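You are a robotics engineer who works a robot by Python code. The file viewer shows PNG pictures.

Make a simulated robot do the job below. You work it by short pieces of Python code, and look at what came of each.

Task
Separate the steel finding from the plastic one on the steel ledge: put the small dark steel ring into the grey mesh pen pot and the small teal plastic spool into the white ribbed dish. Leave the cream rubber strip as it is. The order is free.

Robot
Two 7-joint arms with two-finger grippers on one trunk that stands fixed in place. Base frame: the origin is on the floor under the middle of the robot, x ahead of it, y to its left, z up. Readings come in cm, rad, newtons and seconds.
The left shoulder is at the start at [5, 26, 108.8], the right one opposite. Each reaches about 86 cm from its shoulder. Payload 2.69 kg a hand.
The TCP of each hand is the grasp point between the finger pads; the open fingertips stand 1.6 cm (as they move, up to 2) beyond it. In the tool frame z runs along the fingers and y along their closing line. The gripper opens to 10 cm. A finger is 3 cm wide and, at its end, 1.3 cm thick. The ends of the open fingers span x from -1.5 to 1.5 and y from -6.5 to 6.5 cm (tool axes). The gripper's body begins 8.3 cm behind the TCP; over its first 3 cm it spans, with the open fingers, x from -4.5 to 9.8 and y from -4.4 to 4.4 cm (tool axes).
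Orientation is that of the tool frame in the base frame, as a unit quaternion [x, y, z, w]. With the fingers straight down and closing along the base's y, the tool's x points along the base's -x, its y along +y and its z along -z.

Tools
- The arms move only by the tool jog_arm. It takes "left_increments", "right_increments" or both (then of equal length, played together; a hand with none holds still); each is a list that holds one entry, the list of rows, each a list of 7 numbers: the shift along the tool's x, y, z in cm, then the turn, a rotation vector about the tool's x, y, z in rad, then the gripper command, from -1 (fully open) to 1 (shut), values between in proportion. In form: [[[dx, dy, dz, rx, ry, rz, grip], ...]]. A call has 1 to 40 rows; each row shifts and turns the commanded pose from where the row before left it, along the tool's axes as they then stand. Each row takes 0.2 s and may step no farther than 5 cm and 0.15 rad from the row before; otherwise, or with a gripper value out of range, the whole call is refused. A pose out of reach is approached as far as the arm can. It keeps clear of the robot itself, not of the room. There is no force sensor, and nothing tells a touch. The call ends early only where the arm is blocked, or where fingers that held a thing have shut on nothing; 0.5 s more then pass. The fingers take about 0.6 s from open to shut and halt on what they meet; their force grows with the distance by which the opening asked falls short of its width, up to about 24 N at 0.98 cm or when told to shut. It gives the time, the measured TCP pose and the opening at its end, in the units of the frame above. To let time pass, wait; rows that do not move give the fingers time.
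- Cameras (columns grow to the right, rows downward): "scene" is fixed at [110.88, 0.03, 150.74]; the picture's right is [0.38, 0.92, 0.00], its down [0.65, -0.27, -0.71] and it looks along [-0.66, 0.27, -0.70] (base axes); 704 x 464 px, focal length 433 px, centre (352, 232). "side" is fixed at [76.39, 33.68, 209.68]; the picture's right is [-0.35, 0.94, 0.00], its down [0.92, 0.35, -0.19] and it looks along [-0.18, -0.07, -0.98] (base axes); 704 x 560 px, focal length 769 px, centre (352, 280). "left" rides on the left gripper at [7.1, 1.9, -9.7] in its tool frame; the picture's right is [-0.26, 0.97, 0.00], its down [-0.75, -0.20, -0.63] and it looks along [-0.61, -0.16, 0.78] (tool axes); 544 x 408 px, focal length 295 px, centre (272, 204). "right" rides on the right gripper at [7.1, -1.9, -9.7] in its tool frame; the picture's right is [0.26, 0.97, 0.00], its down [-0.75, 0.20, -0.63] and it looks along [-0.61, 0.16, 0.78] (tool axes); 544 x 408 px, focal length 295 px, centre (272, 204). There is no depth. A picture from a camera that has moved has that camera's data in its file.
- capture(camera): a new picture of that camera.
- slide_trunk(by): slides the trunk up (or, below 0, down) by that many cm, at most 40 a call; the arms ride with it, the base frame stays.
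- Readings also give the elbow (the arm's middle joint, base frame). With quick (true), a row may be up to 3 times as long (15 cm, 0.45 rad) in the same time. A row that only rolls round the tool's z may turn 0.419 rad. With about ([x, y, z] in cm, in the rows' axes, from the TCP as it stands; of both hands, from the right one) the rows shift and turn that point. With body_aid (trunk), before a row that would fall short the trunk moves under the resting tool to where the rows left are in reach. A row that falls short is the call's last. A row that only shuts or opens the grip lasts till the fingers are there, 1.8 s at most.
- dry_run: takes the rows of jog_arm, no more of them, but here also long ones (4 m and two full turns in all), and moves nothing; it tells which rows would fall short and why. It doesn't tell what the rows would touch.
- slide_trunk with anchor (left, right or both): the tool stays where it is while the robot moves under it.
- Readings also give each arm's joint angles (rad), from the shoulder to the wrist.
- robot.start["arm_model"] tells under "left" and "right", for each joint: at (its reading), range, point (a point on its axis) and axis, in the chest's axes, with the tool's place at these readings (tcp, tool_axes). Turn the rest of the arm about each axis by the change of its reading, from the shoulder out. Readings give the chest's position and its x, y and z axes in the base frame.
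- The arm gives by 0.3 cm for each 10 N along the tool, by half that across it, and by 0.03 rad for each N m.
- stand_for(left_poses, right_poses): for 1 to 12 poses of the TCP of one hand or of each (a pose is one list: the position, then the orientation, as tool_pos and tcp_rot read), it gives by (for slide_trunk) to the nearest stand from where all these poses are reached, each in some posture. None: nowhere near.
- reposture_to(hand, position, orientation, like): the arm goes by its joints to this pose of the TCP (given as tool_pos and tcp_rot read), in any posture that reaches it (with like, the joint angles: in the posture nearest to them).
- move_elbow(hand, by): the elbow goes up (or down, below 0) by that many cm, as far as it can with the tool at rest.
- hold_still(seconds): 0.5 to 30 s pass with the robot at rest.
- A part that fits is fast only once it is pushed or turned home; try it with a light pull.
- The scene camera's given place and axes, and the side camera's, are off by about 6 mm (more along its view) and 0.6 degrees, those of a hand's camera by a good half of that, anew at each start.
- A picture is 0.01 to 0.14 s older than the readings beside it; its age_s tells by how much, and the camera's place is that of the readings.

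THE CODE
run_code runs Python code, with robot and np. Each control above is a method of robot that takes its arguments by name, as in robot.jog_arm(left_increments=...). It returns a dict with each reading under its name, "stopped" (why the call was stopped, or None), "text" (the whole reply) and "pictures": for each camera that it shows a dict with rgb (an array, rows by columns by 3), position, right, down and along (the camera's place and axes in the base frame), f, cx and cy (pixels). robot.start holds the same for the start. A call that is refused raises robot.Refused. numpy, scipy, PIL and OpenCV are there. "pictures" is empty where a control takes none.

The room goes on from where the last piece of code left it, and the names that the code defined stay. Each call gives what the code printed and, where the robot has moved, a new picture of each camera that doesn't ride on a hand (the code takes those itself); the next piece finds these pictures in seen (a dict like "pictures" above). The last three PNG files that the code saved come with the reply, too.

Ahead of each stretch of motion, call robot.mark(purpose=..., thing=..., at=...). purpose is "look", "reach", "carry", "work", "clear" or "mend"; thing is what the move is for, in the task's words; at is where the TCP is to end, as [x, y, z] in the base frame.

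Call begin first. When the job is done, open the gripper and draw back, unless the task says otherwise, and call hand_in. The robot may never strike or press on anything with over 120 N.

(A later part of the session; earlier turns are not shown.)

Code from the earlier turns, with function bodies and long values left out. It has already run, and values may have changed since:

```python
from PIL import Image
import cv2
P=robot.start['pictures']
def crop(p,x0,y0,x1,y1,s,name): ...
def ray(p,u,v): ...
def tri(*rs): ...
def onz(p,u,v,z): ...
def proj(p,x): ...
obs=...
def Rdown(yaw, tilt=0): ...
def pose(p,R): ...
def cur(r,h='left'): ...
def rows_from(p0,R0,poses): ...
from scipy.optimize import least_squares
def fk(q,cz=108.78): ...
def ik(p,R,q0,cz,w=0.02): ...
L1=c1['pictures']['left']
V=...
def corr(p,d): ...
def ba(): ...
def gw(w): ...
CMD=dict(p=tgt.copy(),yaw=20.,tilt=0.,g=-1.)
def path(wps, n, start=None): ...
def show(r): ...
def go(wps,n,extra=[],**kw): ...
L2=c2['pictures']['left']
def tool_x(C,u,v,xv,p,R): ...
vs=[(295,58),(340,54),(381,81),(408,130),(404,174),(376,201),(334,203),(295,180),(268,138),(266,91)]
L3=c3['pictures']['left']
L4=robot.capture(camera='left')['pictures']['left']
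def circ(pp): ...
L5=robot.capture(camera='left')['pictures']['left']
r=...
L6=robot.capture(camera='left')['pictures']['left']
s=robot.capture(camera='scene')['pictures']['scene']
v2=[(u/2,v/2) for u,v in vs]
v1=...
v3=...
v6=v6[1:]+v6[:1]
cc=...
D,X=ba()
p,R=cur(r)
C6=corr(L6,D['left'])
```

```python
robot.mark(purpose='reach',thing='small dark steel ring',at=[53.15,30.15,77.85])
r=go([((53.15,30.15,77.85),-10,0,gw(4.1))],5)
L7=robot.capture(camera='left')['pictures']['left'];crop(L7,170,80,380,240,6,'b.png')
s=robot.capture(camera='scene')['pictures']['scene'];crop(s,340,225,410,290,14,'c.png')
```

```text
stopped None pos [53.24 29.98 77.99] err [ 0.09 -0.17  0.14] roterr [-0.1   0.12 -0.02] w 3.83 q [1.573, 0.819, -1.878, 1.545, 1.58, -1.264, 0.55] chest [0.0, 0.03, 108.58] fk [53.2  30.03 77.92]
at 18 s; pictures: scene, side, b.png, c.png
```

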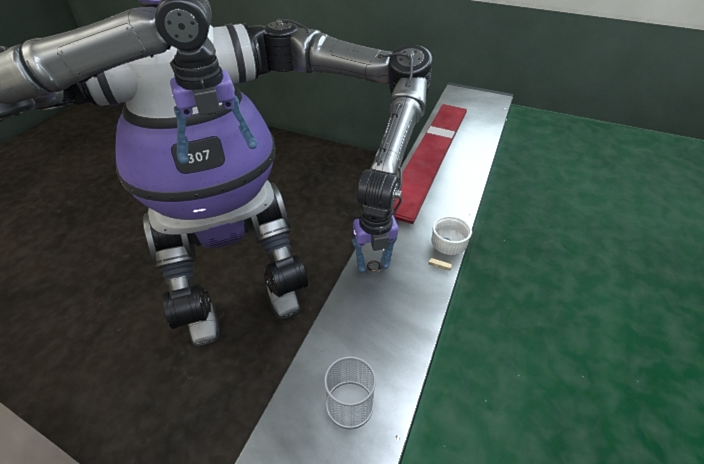

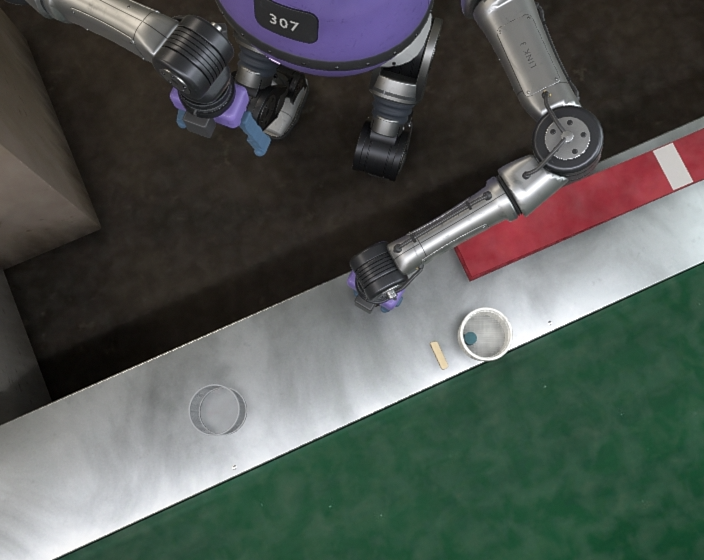

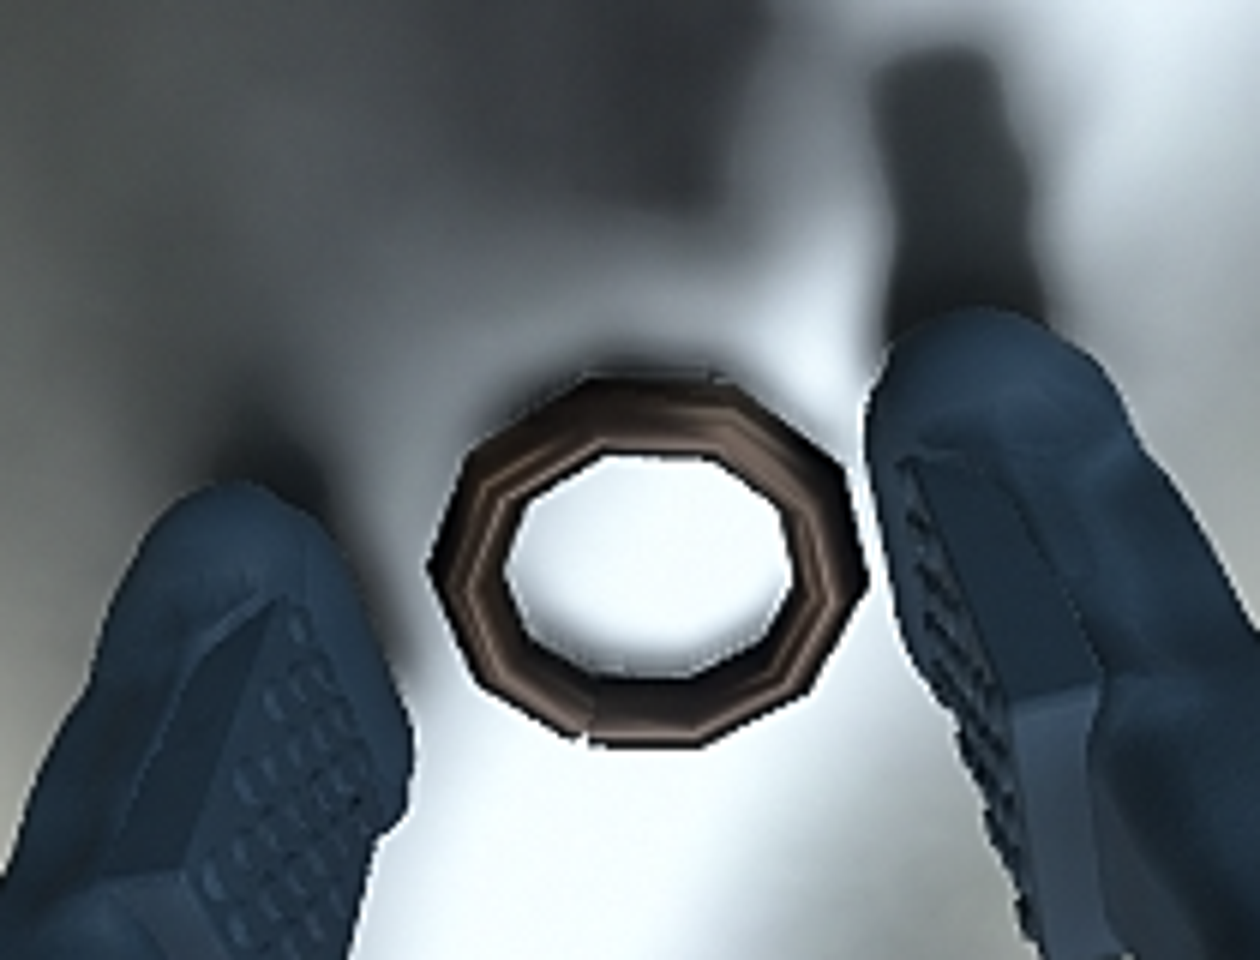

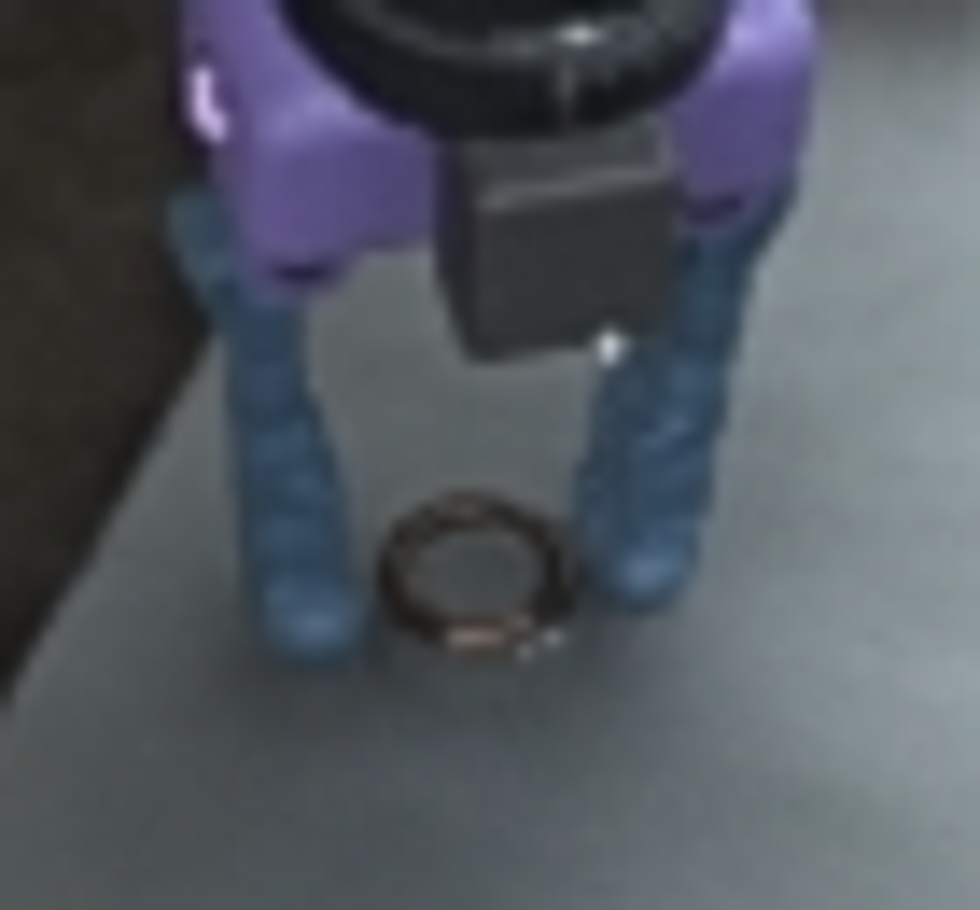

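```python
r=robot.jog_arm(left_increments=[[[0,0,0,0,0,0,gw(2.2)]]]);CMD['g']=gw(2.2);show(r)
L8=robot.capture(camera='left')['pictures']['left'];crop(L8,170,80,380,240,6,'b.png')
s=robot.capture(camera='scene')['pictures']['scene'];crop(s,340,225,410,290,14,'c.png')
g=CMD['g']
for t in (32,36,40,44):
    rows,Y=path([((53.6,29.9,83),-10,0,g),((64,23,91),-10,14,g),((77,14.2,92.5),-10,t-2,g),((79.4,13.05,89.5),-10,t,g),((80.3,12.9,86),-10,t,g)],22)
    print(t,robot.dry_run(left_increments=[rows])['text'])
```

```text
stopped None pos [53.24 29.97 77.96] err [ 0.09 -0.18  0.11] roterr [ 0.1  -0.12 -0.02] w 3.1 q [1.571, 0.819, -1.878, 1.545, 1.578, -1.264, 0.552] chest [-0.01, 0.03, 108.58] fk [53.17 30.06 77.82]
32 left hand would fall short: row 20, 22 (row 20: the arm is stretched; short by 0.7 cm and 0.0 rad; no clear posture reaches the last pose from here; it does with the tool turned by [-0.087, -0.524, 0.0] rad about the base axes; with body_aid the robot looks for a place from which the rows are in reach)
36 every row is in reach
40 every row is in reach
44 every row is in reach
at 19 s; pictures: scene, side, b.png, c.png
```

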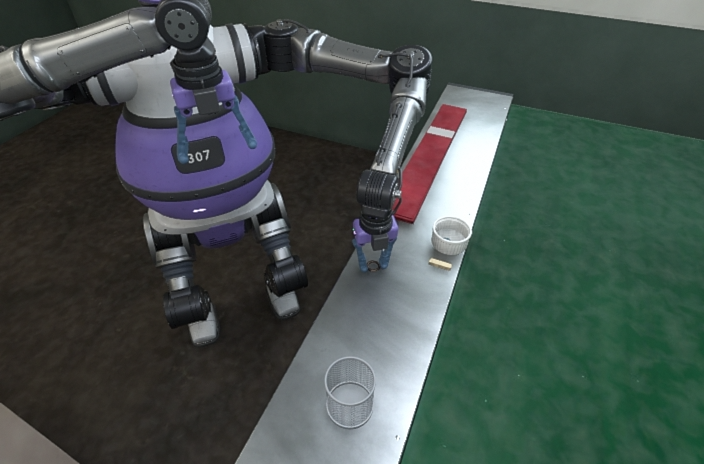

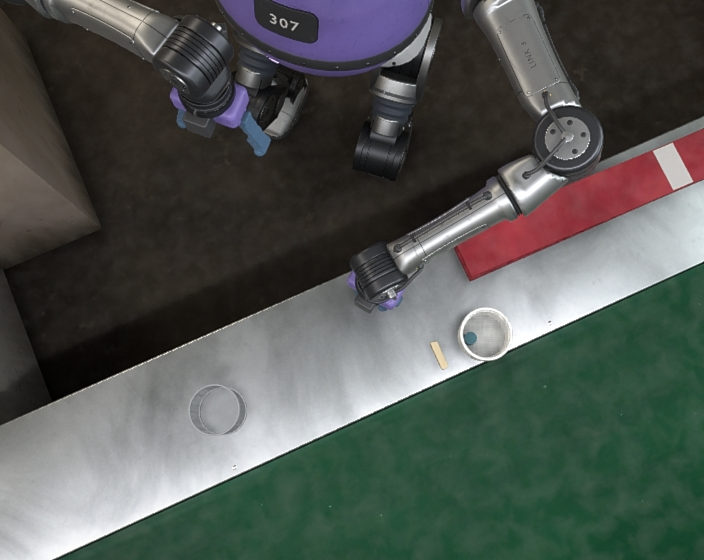

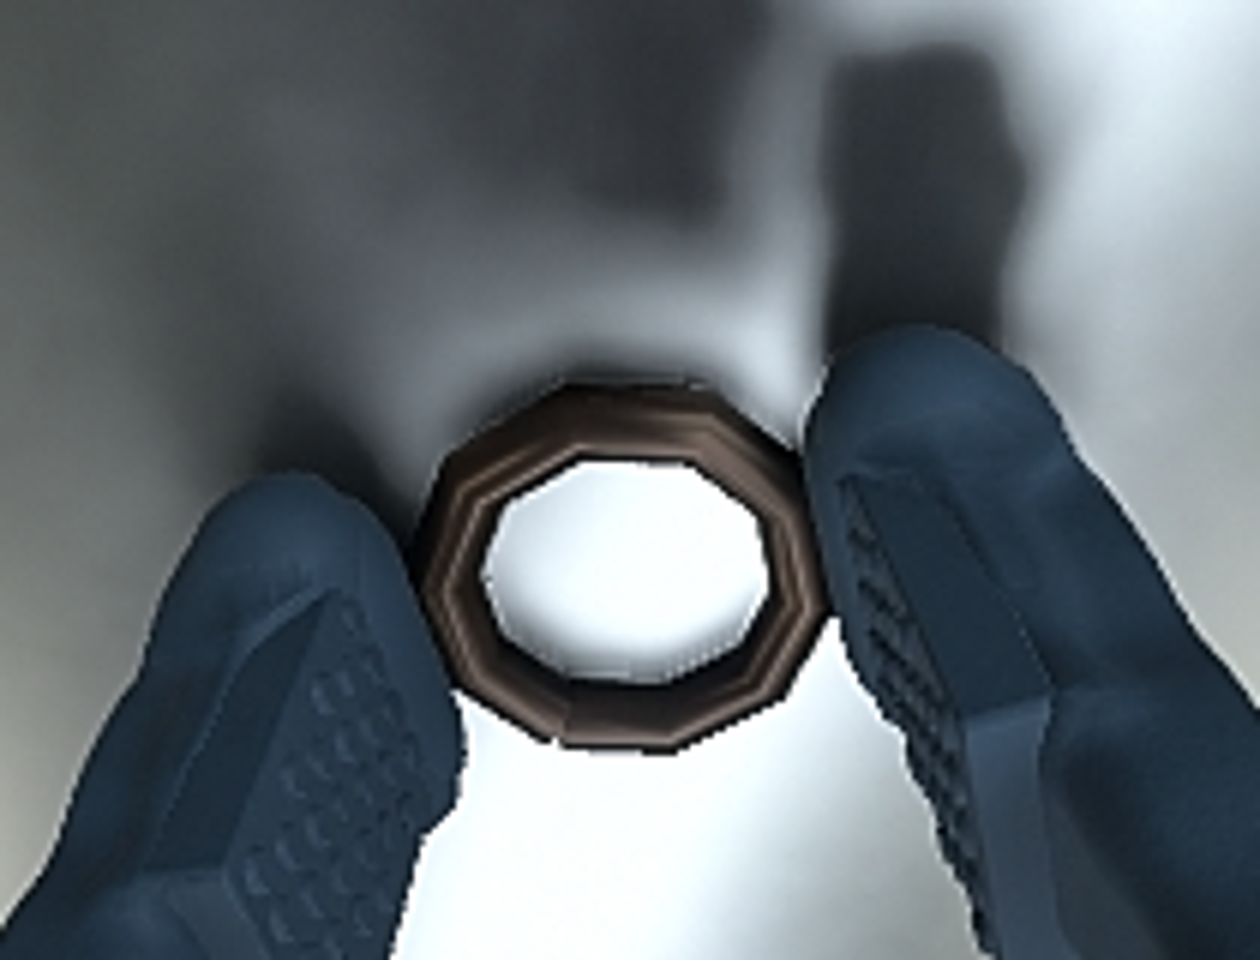

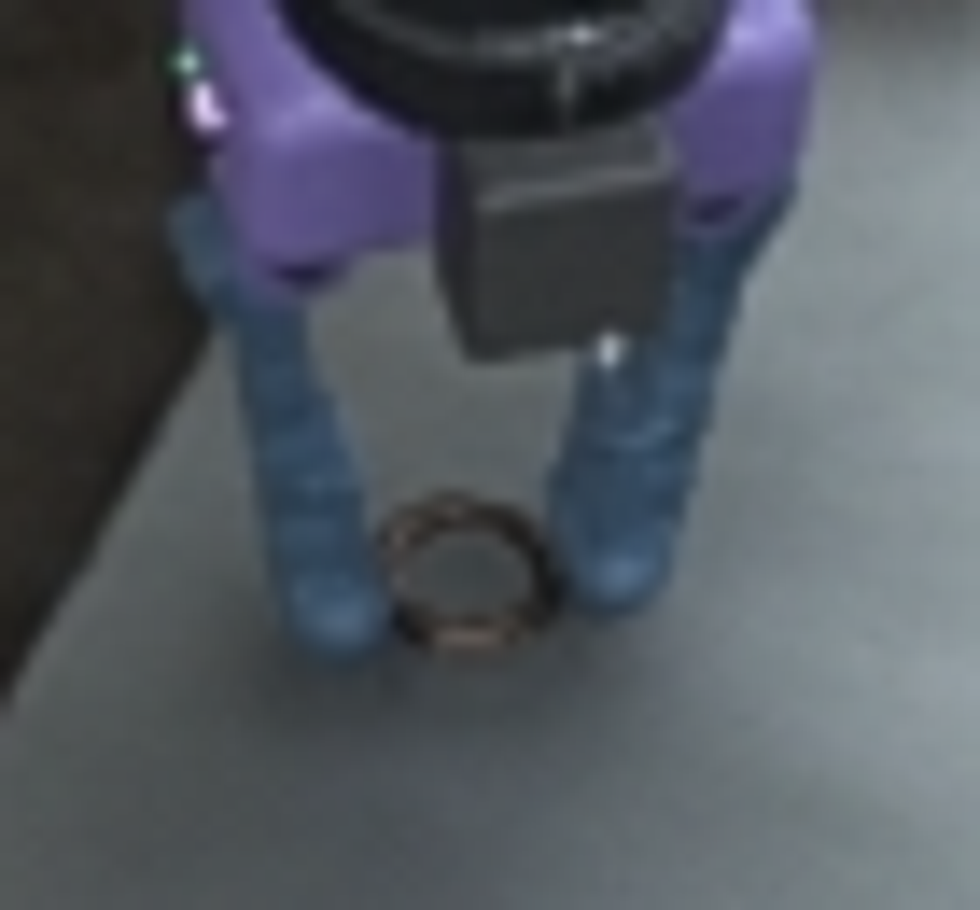

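```python
robot.mark(purpose='carry',thing='small dark steel ring',at=[80.2,12.9,86])
r=go([((53.25,30.1,81),-10,0,g)],4)
L9=robot.capture(camera='left')['pictures']['left'];crop(L9,170,80,380,240,6,'b.png')
```

```text
stopped None pos [53.06 30.17 80.99] err [-0.19  0.07 -0.01] roterr [-0.01 -0.11 -0.02] w 2.18 q [1.63, 0.834, -1.873, 1.573, 1.611, -1.312, 0.552] chest [-0.02, -0.04, 108.67] fk [53.1  30.02 80.88]
at 20 s; pictures: scene, side, b.png
```

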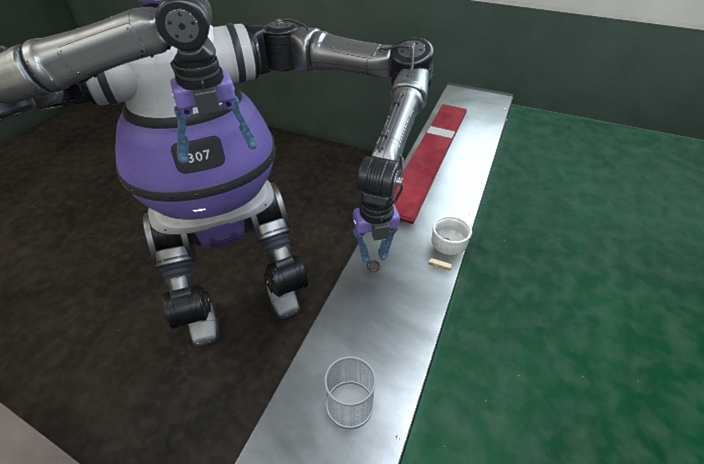

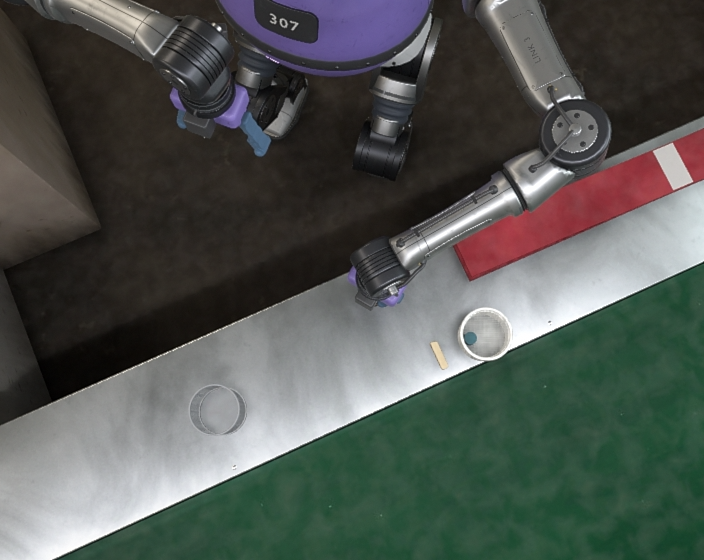

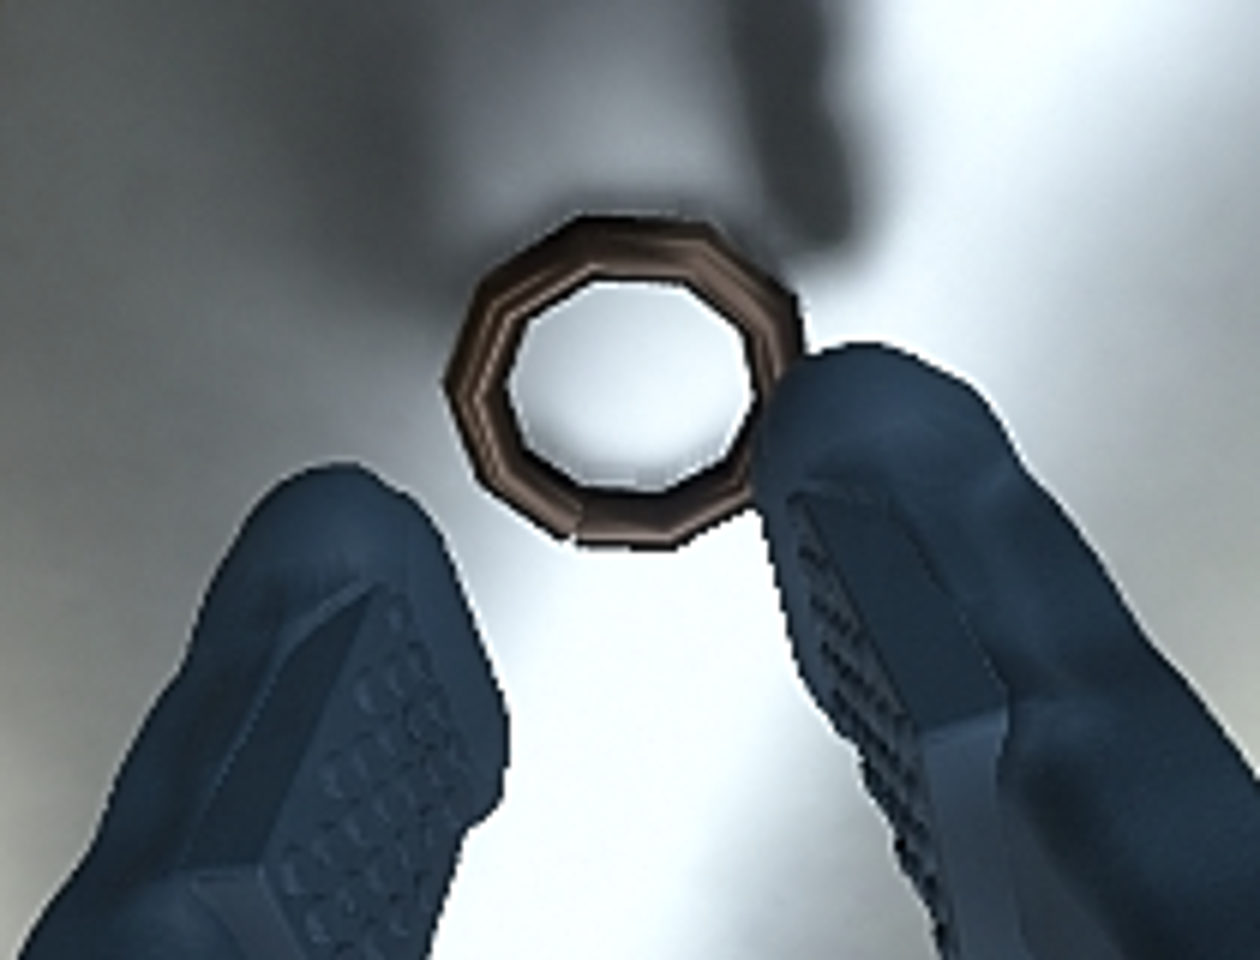

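```python
def cv(l): return [(170+u/6,80+v/6) for u,v in l]
inner={'L6':cv([(560,342),(650,344),(714,390),(729,455),(703,515),(637,549),(558,545),(497,513),(475,448),(494,381)]),
'L7':cv([(607,456),(716,461),(780,511),(793,585),(759,645),(684,677),(594,676),(526,640),(503,572),(524,503)]),
'L8':cv([(583,461),(690,466),(756,516),(769,590),(735,650),(661,683),(572,680),(504,645),(480,578),(499,509)]),
'L9':cv([(595,282),(686,285),(742,330),(753,398),(723,459),(657,493),(582,486),(524,448),(508,385),(529,320)])}
for k,L in (('L6',L6),('L7',L7),('L8',L8),('L9',L9)):
    C=corr(L,D['left']);vv=np.array([onz(C,*uv,76.33) for uv in inner[k]]);c=vv.mean(0);print(k,c,np.linalg.norm(vv-c,axis=1).mean().round(3),C['position'],L['along'].round(4).tolist())
def br(p,x0,y0,x1,y1,s,gam=.55):
    a=(255*(p['rgb'][y0:y1,x0:x1]/255.)**gam).astype(np.uint8)
    return Image.fromarray(a).resize(((x1-x0)*s,(y1-y0)*s),Image.BICUBIC)
c=Image.new('RGB',(1440,1170));c.paste(br(P['left'],110,165,190,295,9),(0,0));c.paste(br(P['left'],380,110,460,240,9),(720,0));c.save('a.png')
Rr=robot.capture(camera='right')['pictures']['right'];br(Rr,370,90,520,220,7,.8).save('b.png')
br(P['scene'],340,0,430,70,12,.7).save('c.png')
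```

```text
L6 [53.13 30.21 76.33] 1.094 [46.16 33.52 89.8 ] [0.5699, -0.2666, -0.7773]
L7 [53.11 30.21 76.33] 1.101 [46.08 33.11 87.63] [0.5721, -0.2654, -0.7761]
L8 [53.05 30.03 76.33] 1.098 [46.06 33.11 87.59] [0.573, -0.2655, -0.7755]
L9 [52.89 30.15 76.33] 1.101 [45.95 33.14 90.52] [0.5716, -0.2652, -0.7765]
at 20 s; pictures: a.png, b.png, c.png
```

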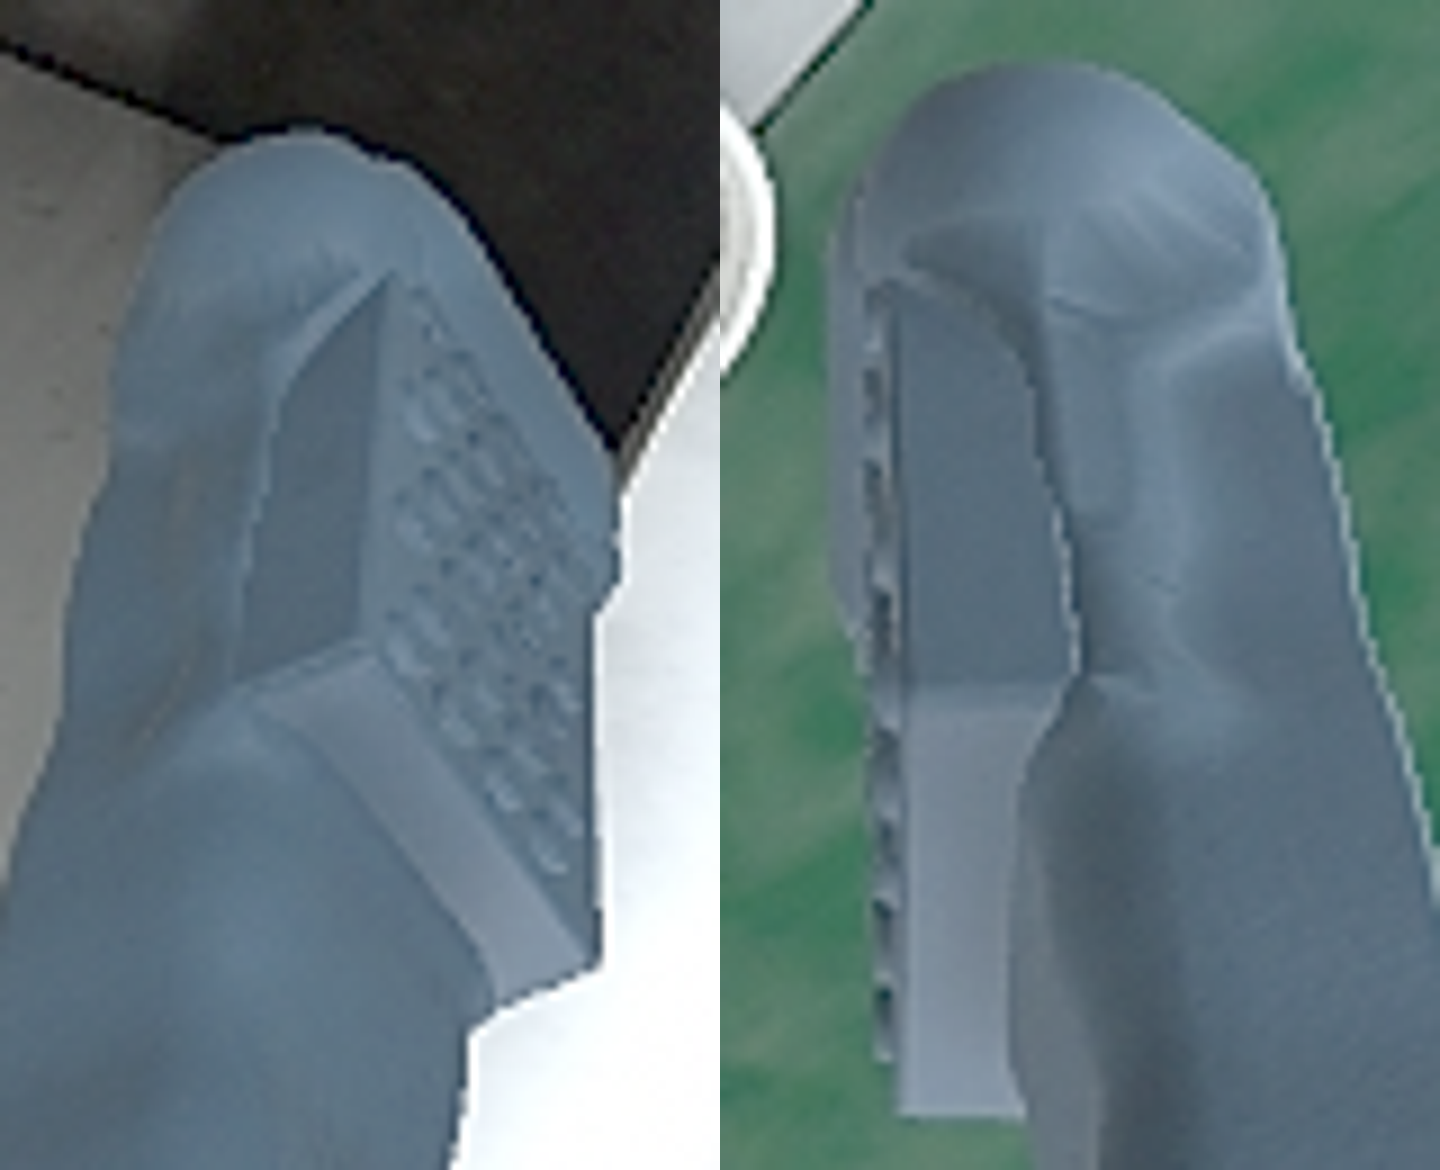

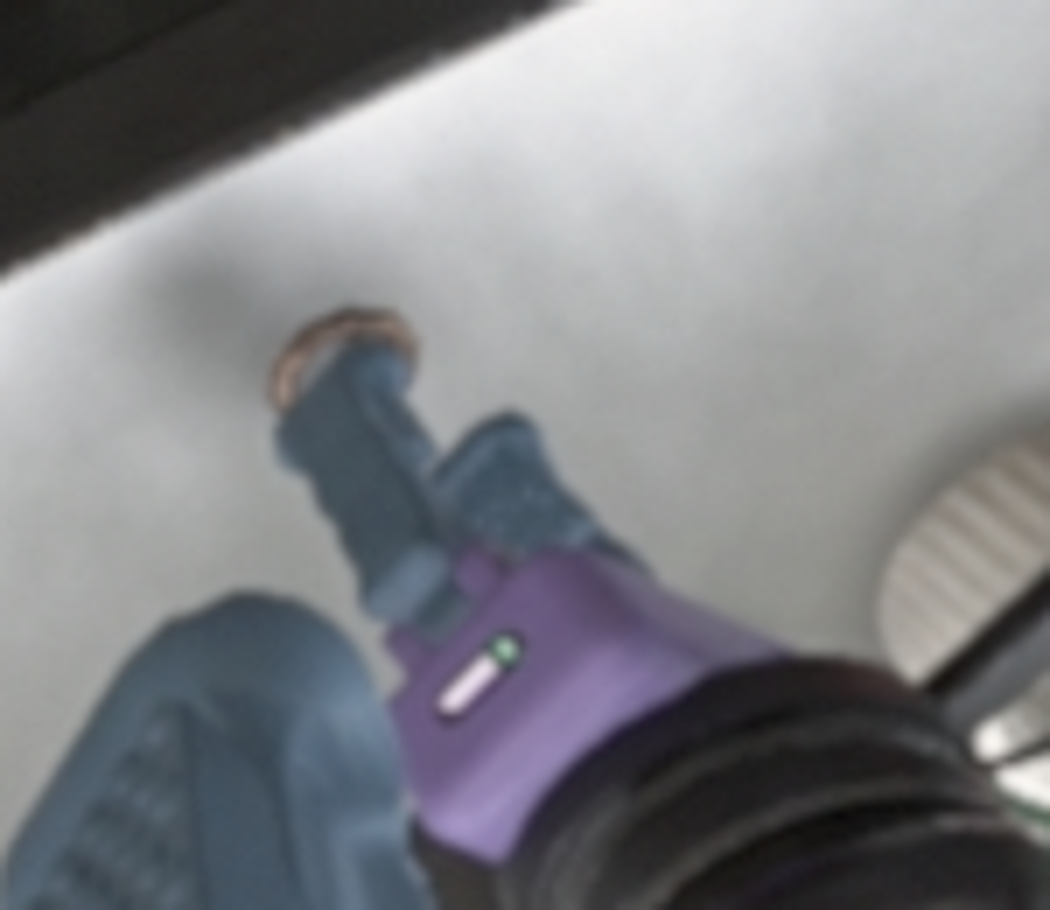

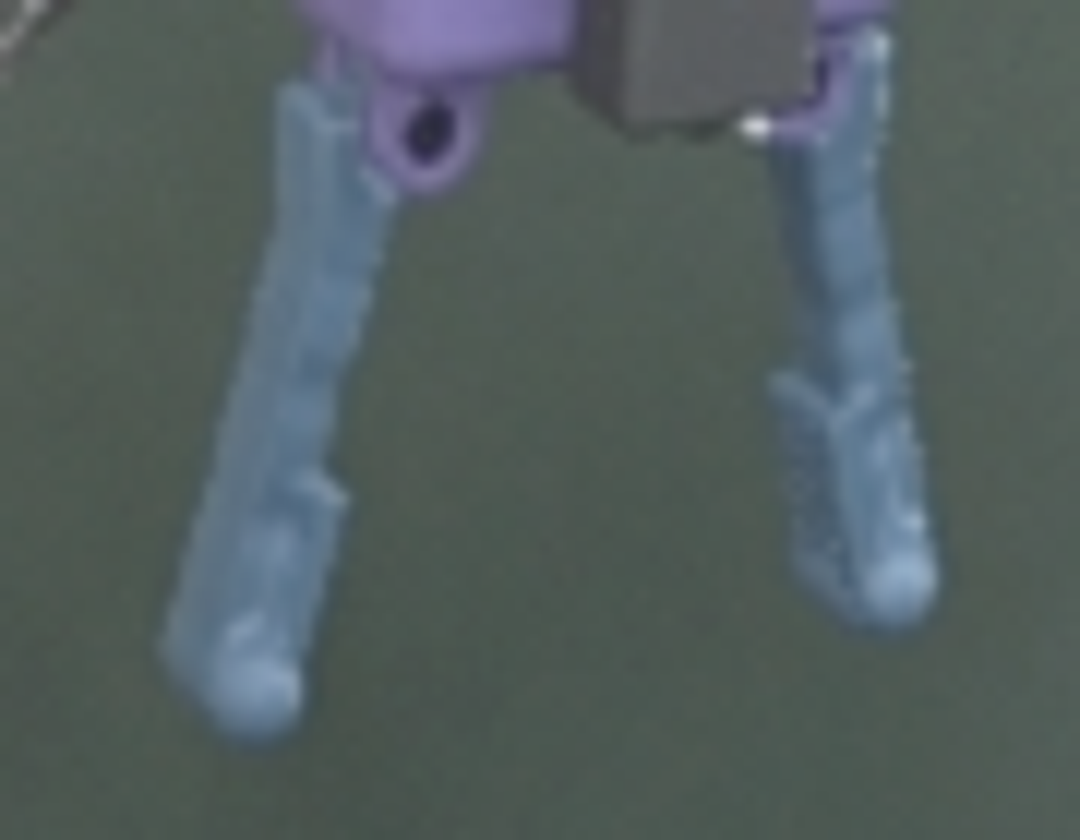

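```python
p,R=cur(r);Cc=corr(L9,D['left'])
CT=dict(position=R.inv().apply(Cc['position']-p),right=R.inv().apply(Cc['right']),down=R.inv().apply(Cc['down']),along=R.inv().apply(Cc['along']),f=294.8,cx=272,cy=204)
print(CT)
def segd(uv,c,hl):
    o,d=ray(CT,*uv);xs=np.linspace(-hl,hl,81);Q=np.c_[xs,0*xs,0*xs]+c
    return np.linalg.norm(np.cross(Q-o,d),axis=1).min()
sil={'open':([(110+u/9,165+v/9) for u,v in [(150,230),(180,180),(240,139),(300,128),(345,137),(500,265),(560,365),(612,450),(621,500),(620,575)]],[(380+(u-720)/9,110+v/9) for u,v in [(880,140),(930,90),(1000,64),(1070,62),(1130,85),(832,260),(830,420),(831,560),(850,640)]]),
'L7':(cv([(150,530),(180,497),(215,482),(250,483),(335,555),(370,630),(405,710),(413,750),(408,810)]),cv([(865,420),(890,348),(930,319),(985,306),(1030,322),(880,530),(900,630),(915,670)])),
'L8':(cv([(205,518),(235,488),(275,473),(315,476),(400,545),(430,625),(460,710),(465,750),(458,805)]),cv([(805,440),(828,368),(870,335),(925,323),(975,338),(822,540),(845,640),(865,690)]))}
for k,(a,b) in sil.items():
    def f(x): return [segd(uv,[0,x[0],x[2]],x[5])-x[4] for uv in a]+[segd(uv,[0,x[1],x[3]],x[5])-x[4] for uv in b]
    y0=5.8 if k=='open' else 2.5
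    s=least_squares(f,[-y0,y0,1.2,1.2,.6,.9]);print(k,'y',s.x[:2],'z',s.x[2:4],'r,hl',s.x[4:],'gap',s.x[1]-s.x[0]-2*s.x[4],np.abs(s.fun).max())
for k in ('L7','L8'):
  for z in (1.6,1.7,1.8):
    vv=np.array([onz(CT,*uv,z) for uv in inner[k]]);c=vv.mean(0);print(k,c,np.linalg.norm(vv-c,axis=1).mean().round(3))
```

```text
{'position': array([ 7.5 ,  1.69, -9.54]), 'right': array([-0.26,  0.97, -0.  ]), 'down': array([-0.75, -0.2 , -0.63]), 'along': array([-0.61, -0.16,  0.78]), 'f': 294.8, 'cx': 272, 'cy': 204}
open y [-6.15  5.8 ] z [1.34 1.18] r,hl [0.81 0.86] gap 10.34181354367105 0.0353769908738788
L7 y [-2.95  2.61] z [1.64 1.59] r,hl [0.76 0.93] gap 4.03764692351718 0.0330480289361349
L8 y [-2.51  2.21] z [1.6 1.6] r,hl [0.8  0.87] gap 3.1205389556849594 0.04828536256275062
L7 [0.22 0.08 1.6 ] 1.083
L7 [0.16 0.07 1.7 ] 1.093
L7 [0.09 0.05 1.8 ] 1.102
L8 [ 0.22 -0.1   1.6 ] 1.083
L8 [ 0.16 -0.12  1.7 ] 1.093
L8 [ 0.09 -0.14  1.8 ] 1.103
at 20 s; pictures: none, as the robot has not moved
```

```python
robot.mark(purpose='mend',thing='small dark steel ring',at=[53.1,30.1,77.65])
r=go([((53.15,30.1,79.6),-10,0,gw(4.3)),((53.1,30.1,77.85),-10,0,gw(4.3))],6)
La=robot.capture(camera='left')['pictures']['left'];crop(La,170,80,380,240,6,'a.png')
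r=go([((53.1,30.1,77.62),-10,0,gw(4.3))],1)
Lb=robot.capture(camera='left')['pictures']['left'];crop(Lb,170,80,380,240,6,'b.png')
from scipy import ndimage as ndi
def hole(L,seed=(275,175)):
    a=cv2.resize(L['rgb'].mean(2),None,fx=4,fy=4,interpolation=cv2.INTER_CUBIC);lab,_=ndi.label(a>125);m=lab==lab[seed[1]*4,seed[0]*4]
    y,x=np.nonzero(m);return round((x.mean()+.5)/4,2),round((y.mean()+.5)/4,2),round(np.sqrt(m.sum()/np.pi)/4,3)
for L in (L7,L8,La,Lb): print(hole(L))
```

```text
stopped None pos [53.14 30.17 77.94] err [0.04 0.07 0.09] roterr [ 0.1  -0.12 -0.02] w 4.31 q [1.571, 0.819, -1.88, 1.543, 1.58, -1.262, 0.548] chest [-0.03, -0.05, 108.68] fk [53.18 30.11 77.86]
stopped None pos [53.14 30.17 77.94] err [0.04 0.07 0.32] roterr [ 0.1  -0.12 -0.02] w 4.31 q [1.571, 0.819, -1.878, 1.541, 1.58, -1.26, 0.548] chest [-0.07, -0.06, 108.68] fk [53.3  30.1  77.93]
(np.float64(278.53), np.float64(173.87), np.float64(20.625))
(np.float64(274.78), np.float64(174.64), np.float64(20.517))
(np.float64(274.49), np.float64(173.5), np.float64(20.645))
(np.float64(274.59), np.float64(173.38), np.float64(20.491))
at 22 s; pictures: scene, side, a.png, b.png
```

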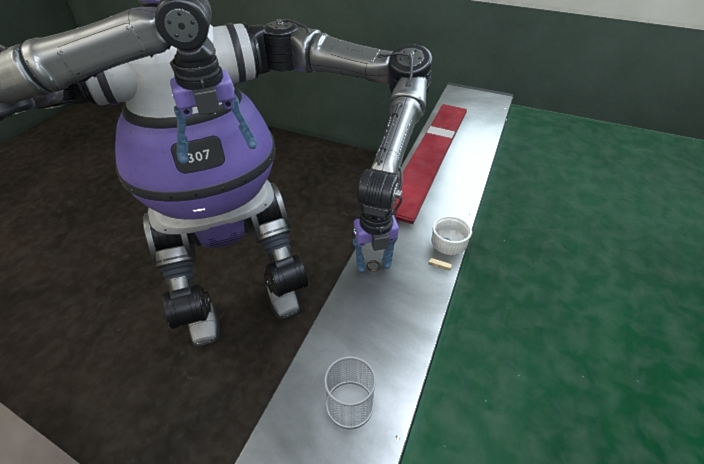

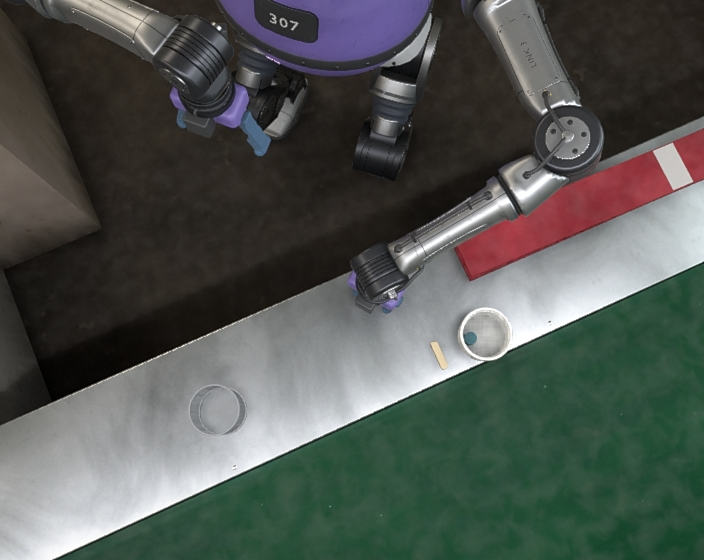

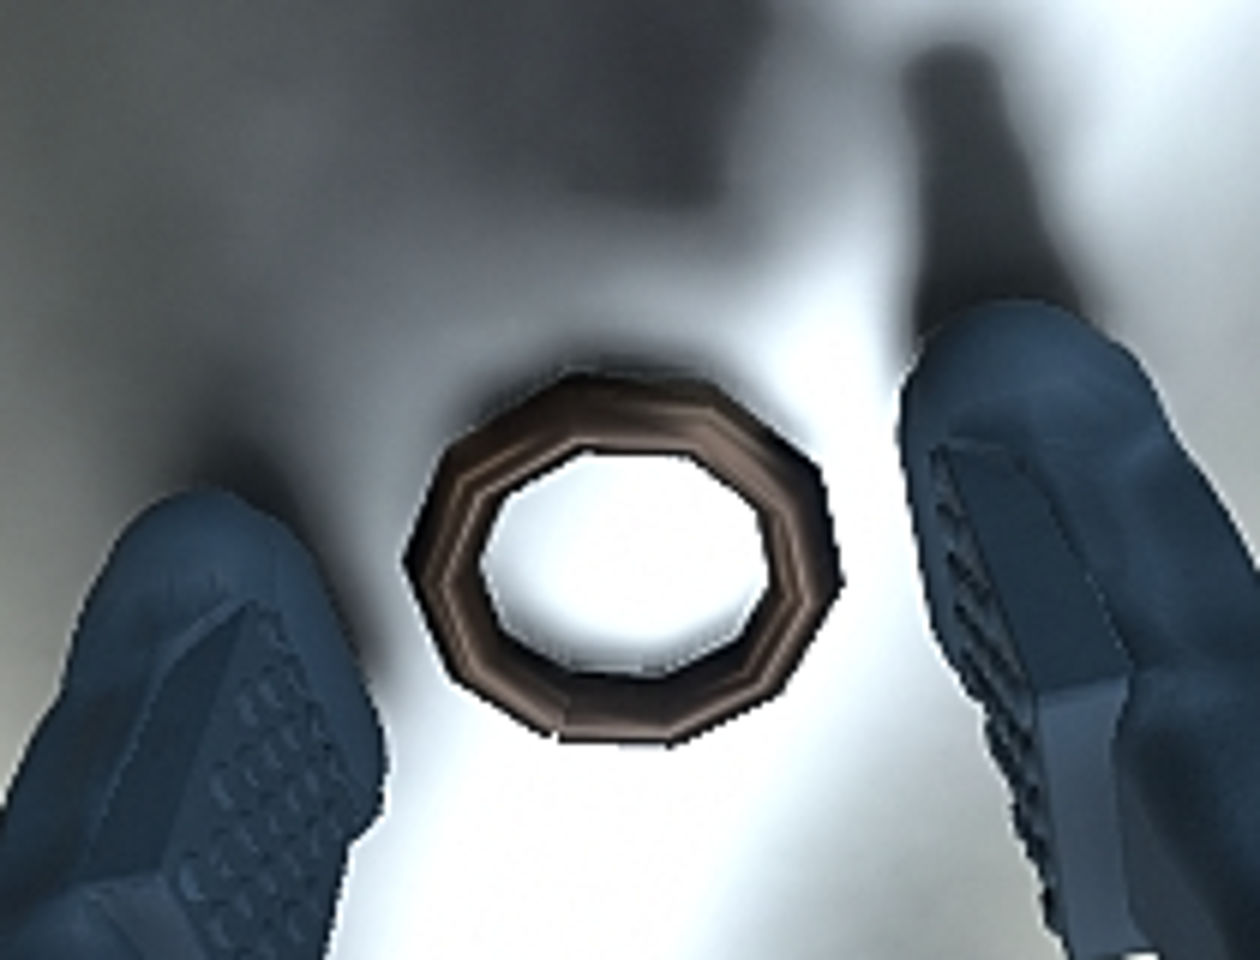

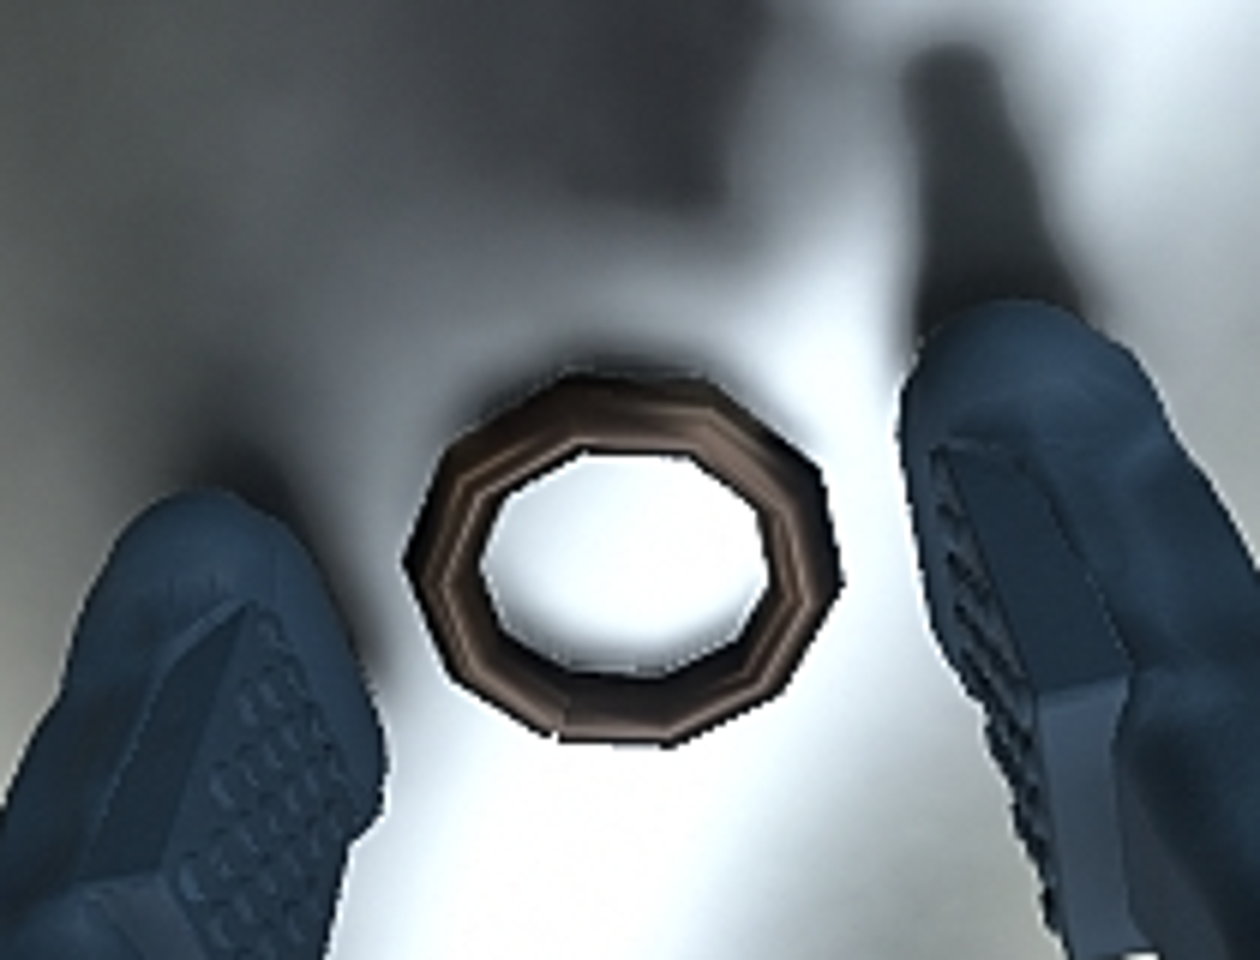

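```python
robot.mark(purpose='mend',thing='small dark steel ring',at=[53.1,30.1,77.8])
r=go([((53.1,30.1,77.78),-10,0,gw(3.6))],1,extra=[gw(2.9)])
Lc=robot.capture(camera='left')['pictures']['left'];crop(Lc,170,80,380,240,6,'b.png');print(hole(Lc))
```

```text
stopped None pos [53.11 30.18 77.98] err [0.01 0.08 0.2 ] roterr [ 0.09 -0.24 -0.02] w 3.1 q [1.569, 0.822, -1.878, 1.545, 1.576, -1.26, 0.548] chest [-0.06, -0.06, 108.67] fk [53.18 30.18 77.82]
(np.float64(275.02), np.float64(175.16), np.float64(20.434))
at 22 s; pictures: scene, side, b.png
```

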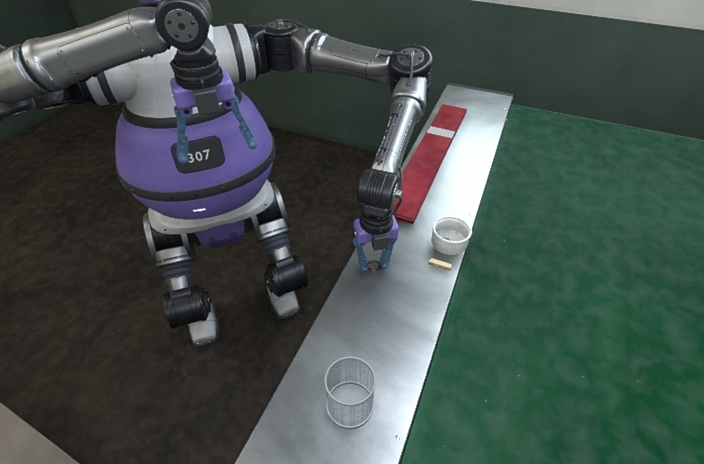

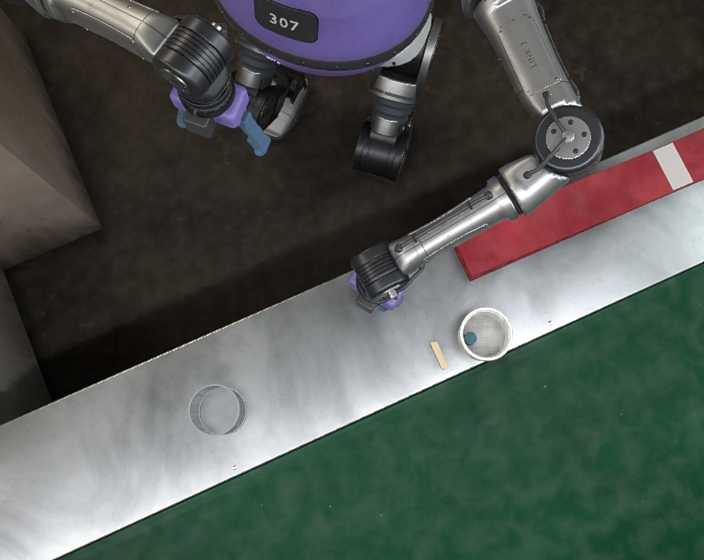

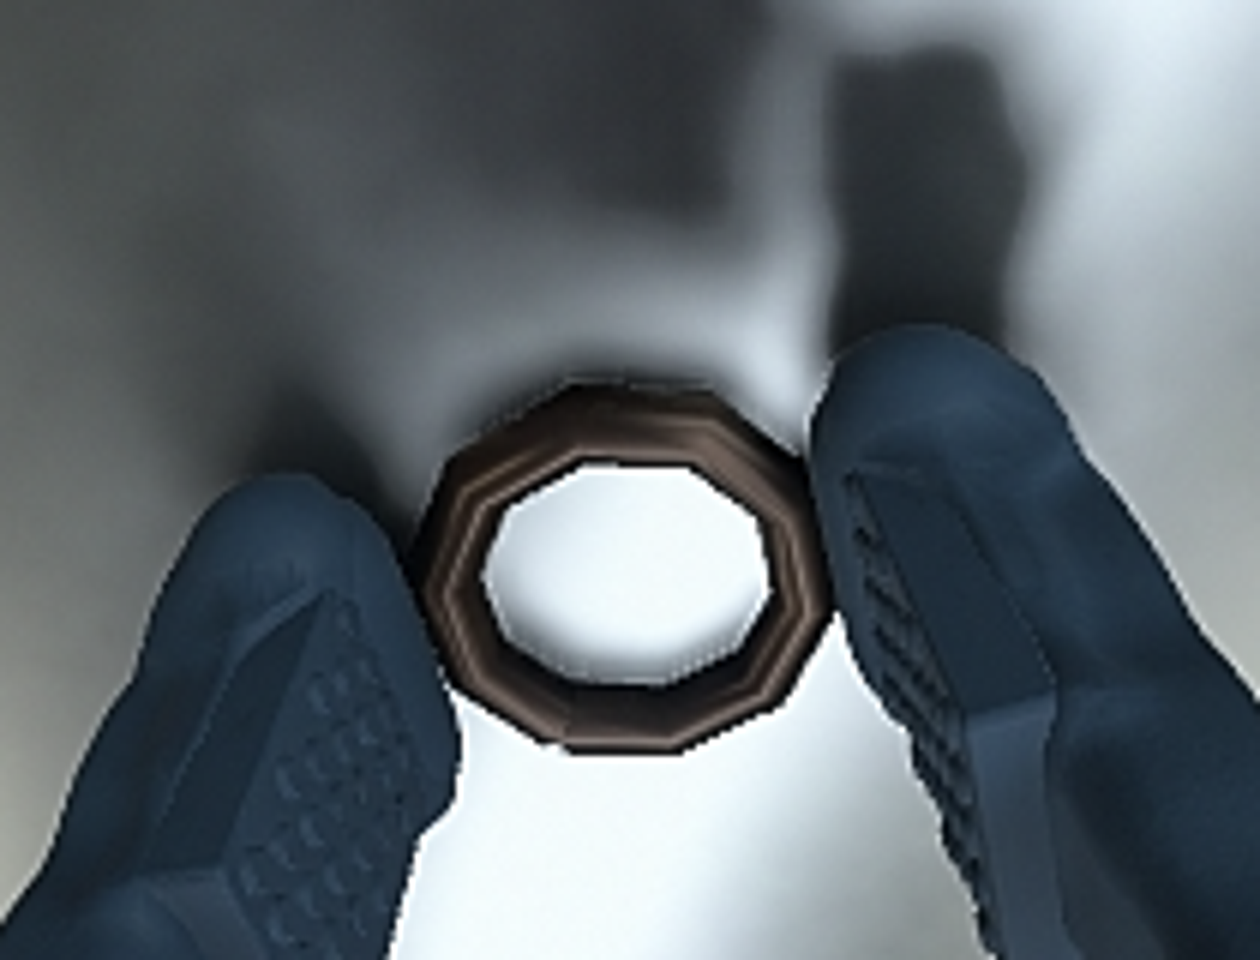

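```python
g=CMD['g']
robot.mark(purpose='carry',thing='small dark steel ring',at=[80.2,12.9,86])
r=go([((53.15,30.1,79.6),-10,0,g)],5)
Ld=robot.capture(camera='left')['pictures']['left'];crop(Ld,170,80,380,240,6,'b.png');print(hole(Ld))
```

```text
stopped None pos [53.21 30.09 79.58] err [ 0.06 -0.01 -0.02] roterr [ 0.09 -0.24 -0.02] w 2.88 q [1.593, 0.826, -1.861, 1.552, 1.592, -1.295, 0.546] chest [-0.02, -0.04, 108.67] fk [53.35 30.05 79.52]
(np.float64(249.4), np.float64(217.67), np.float64(226.892))
at 24 s; pictures: scene, side, b.png
```

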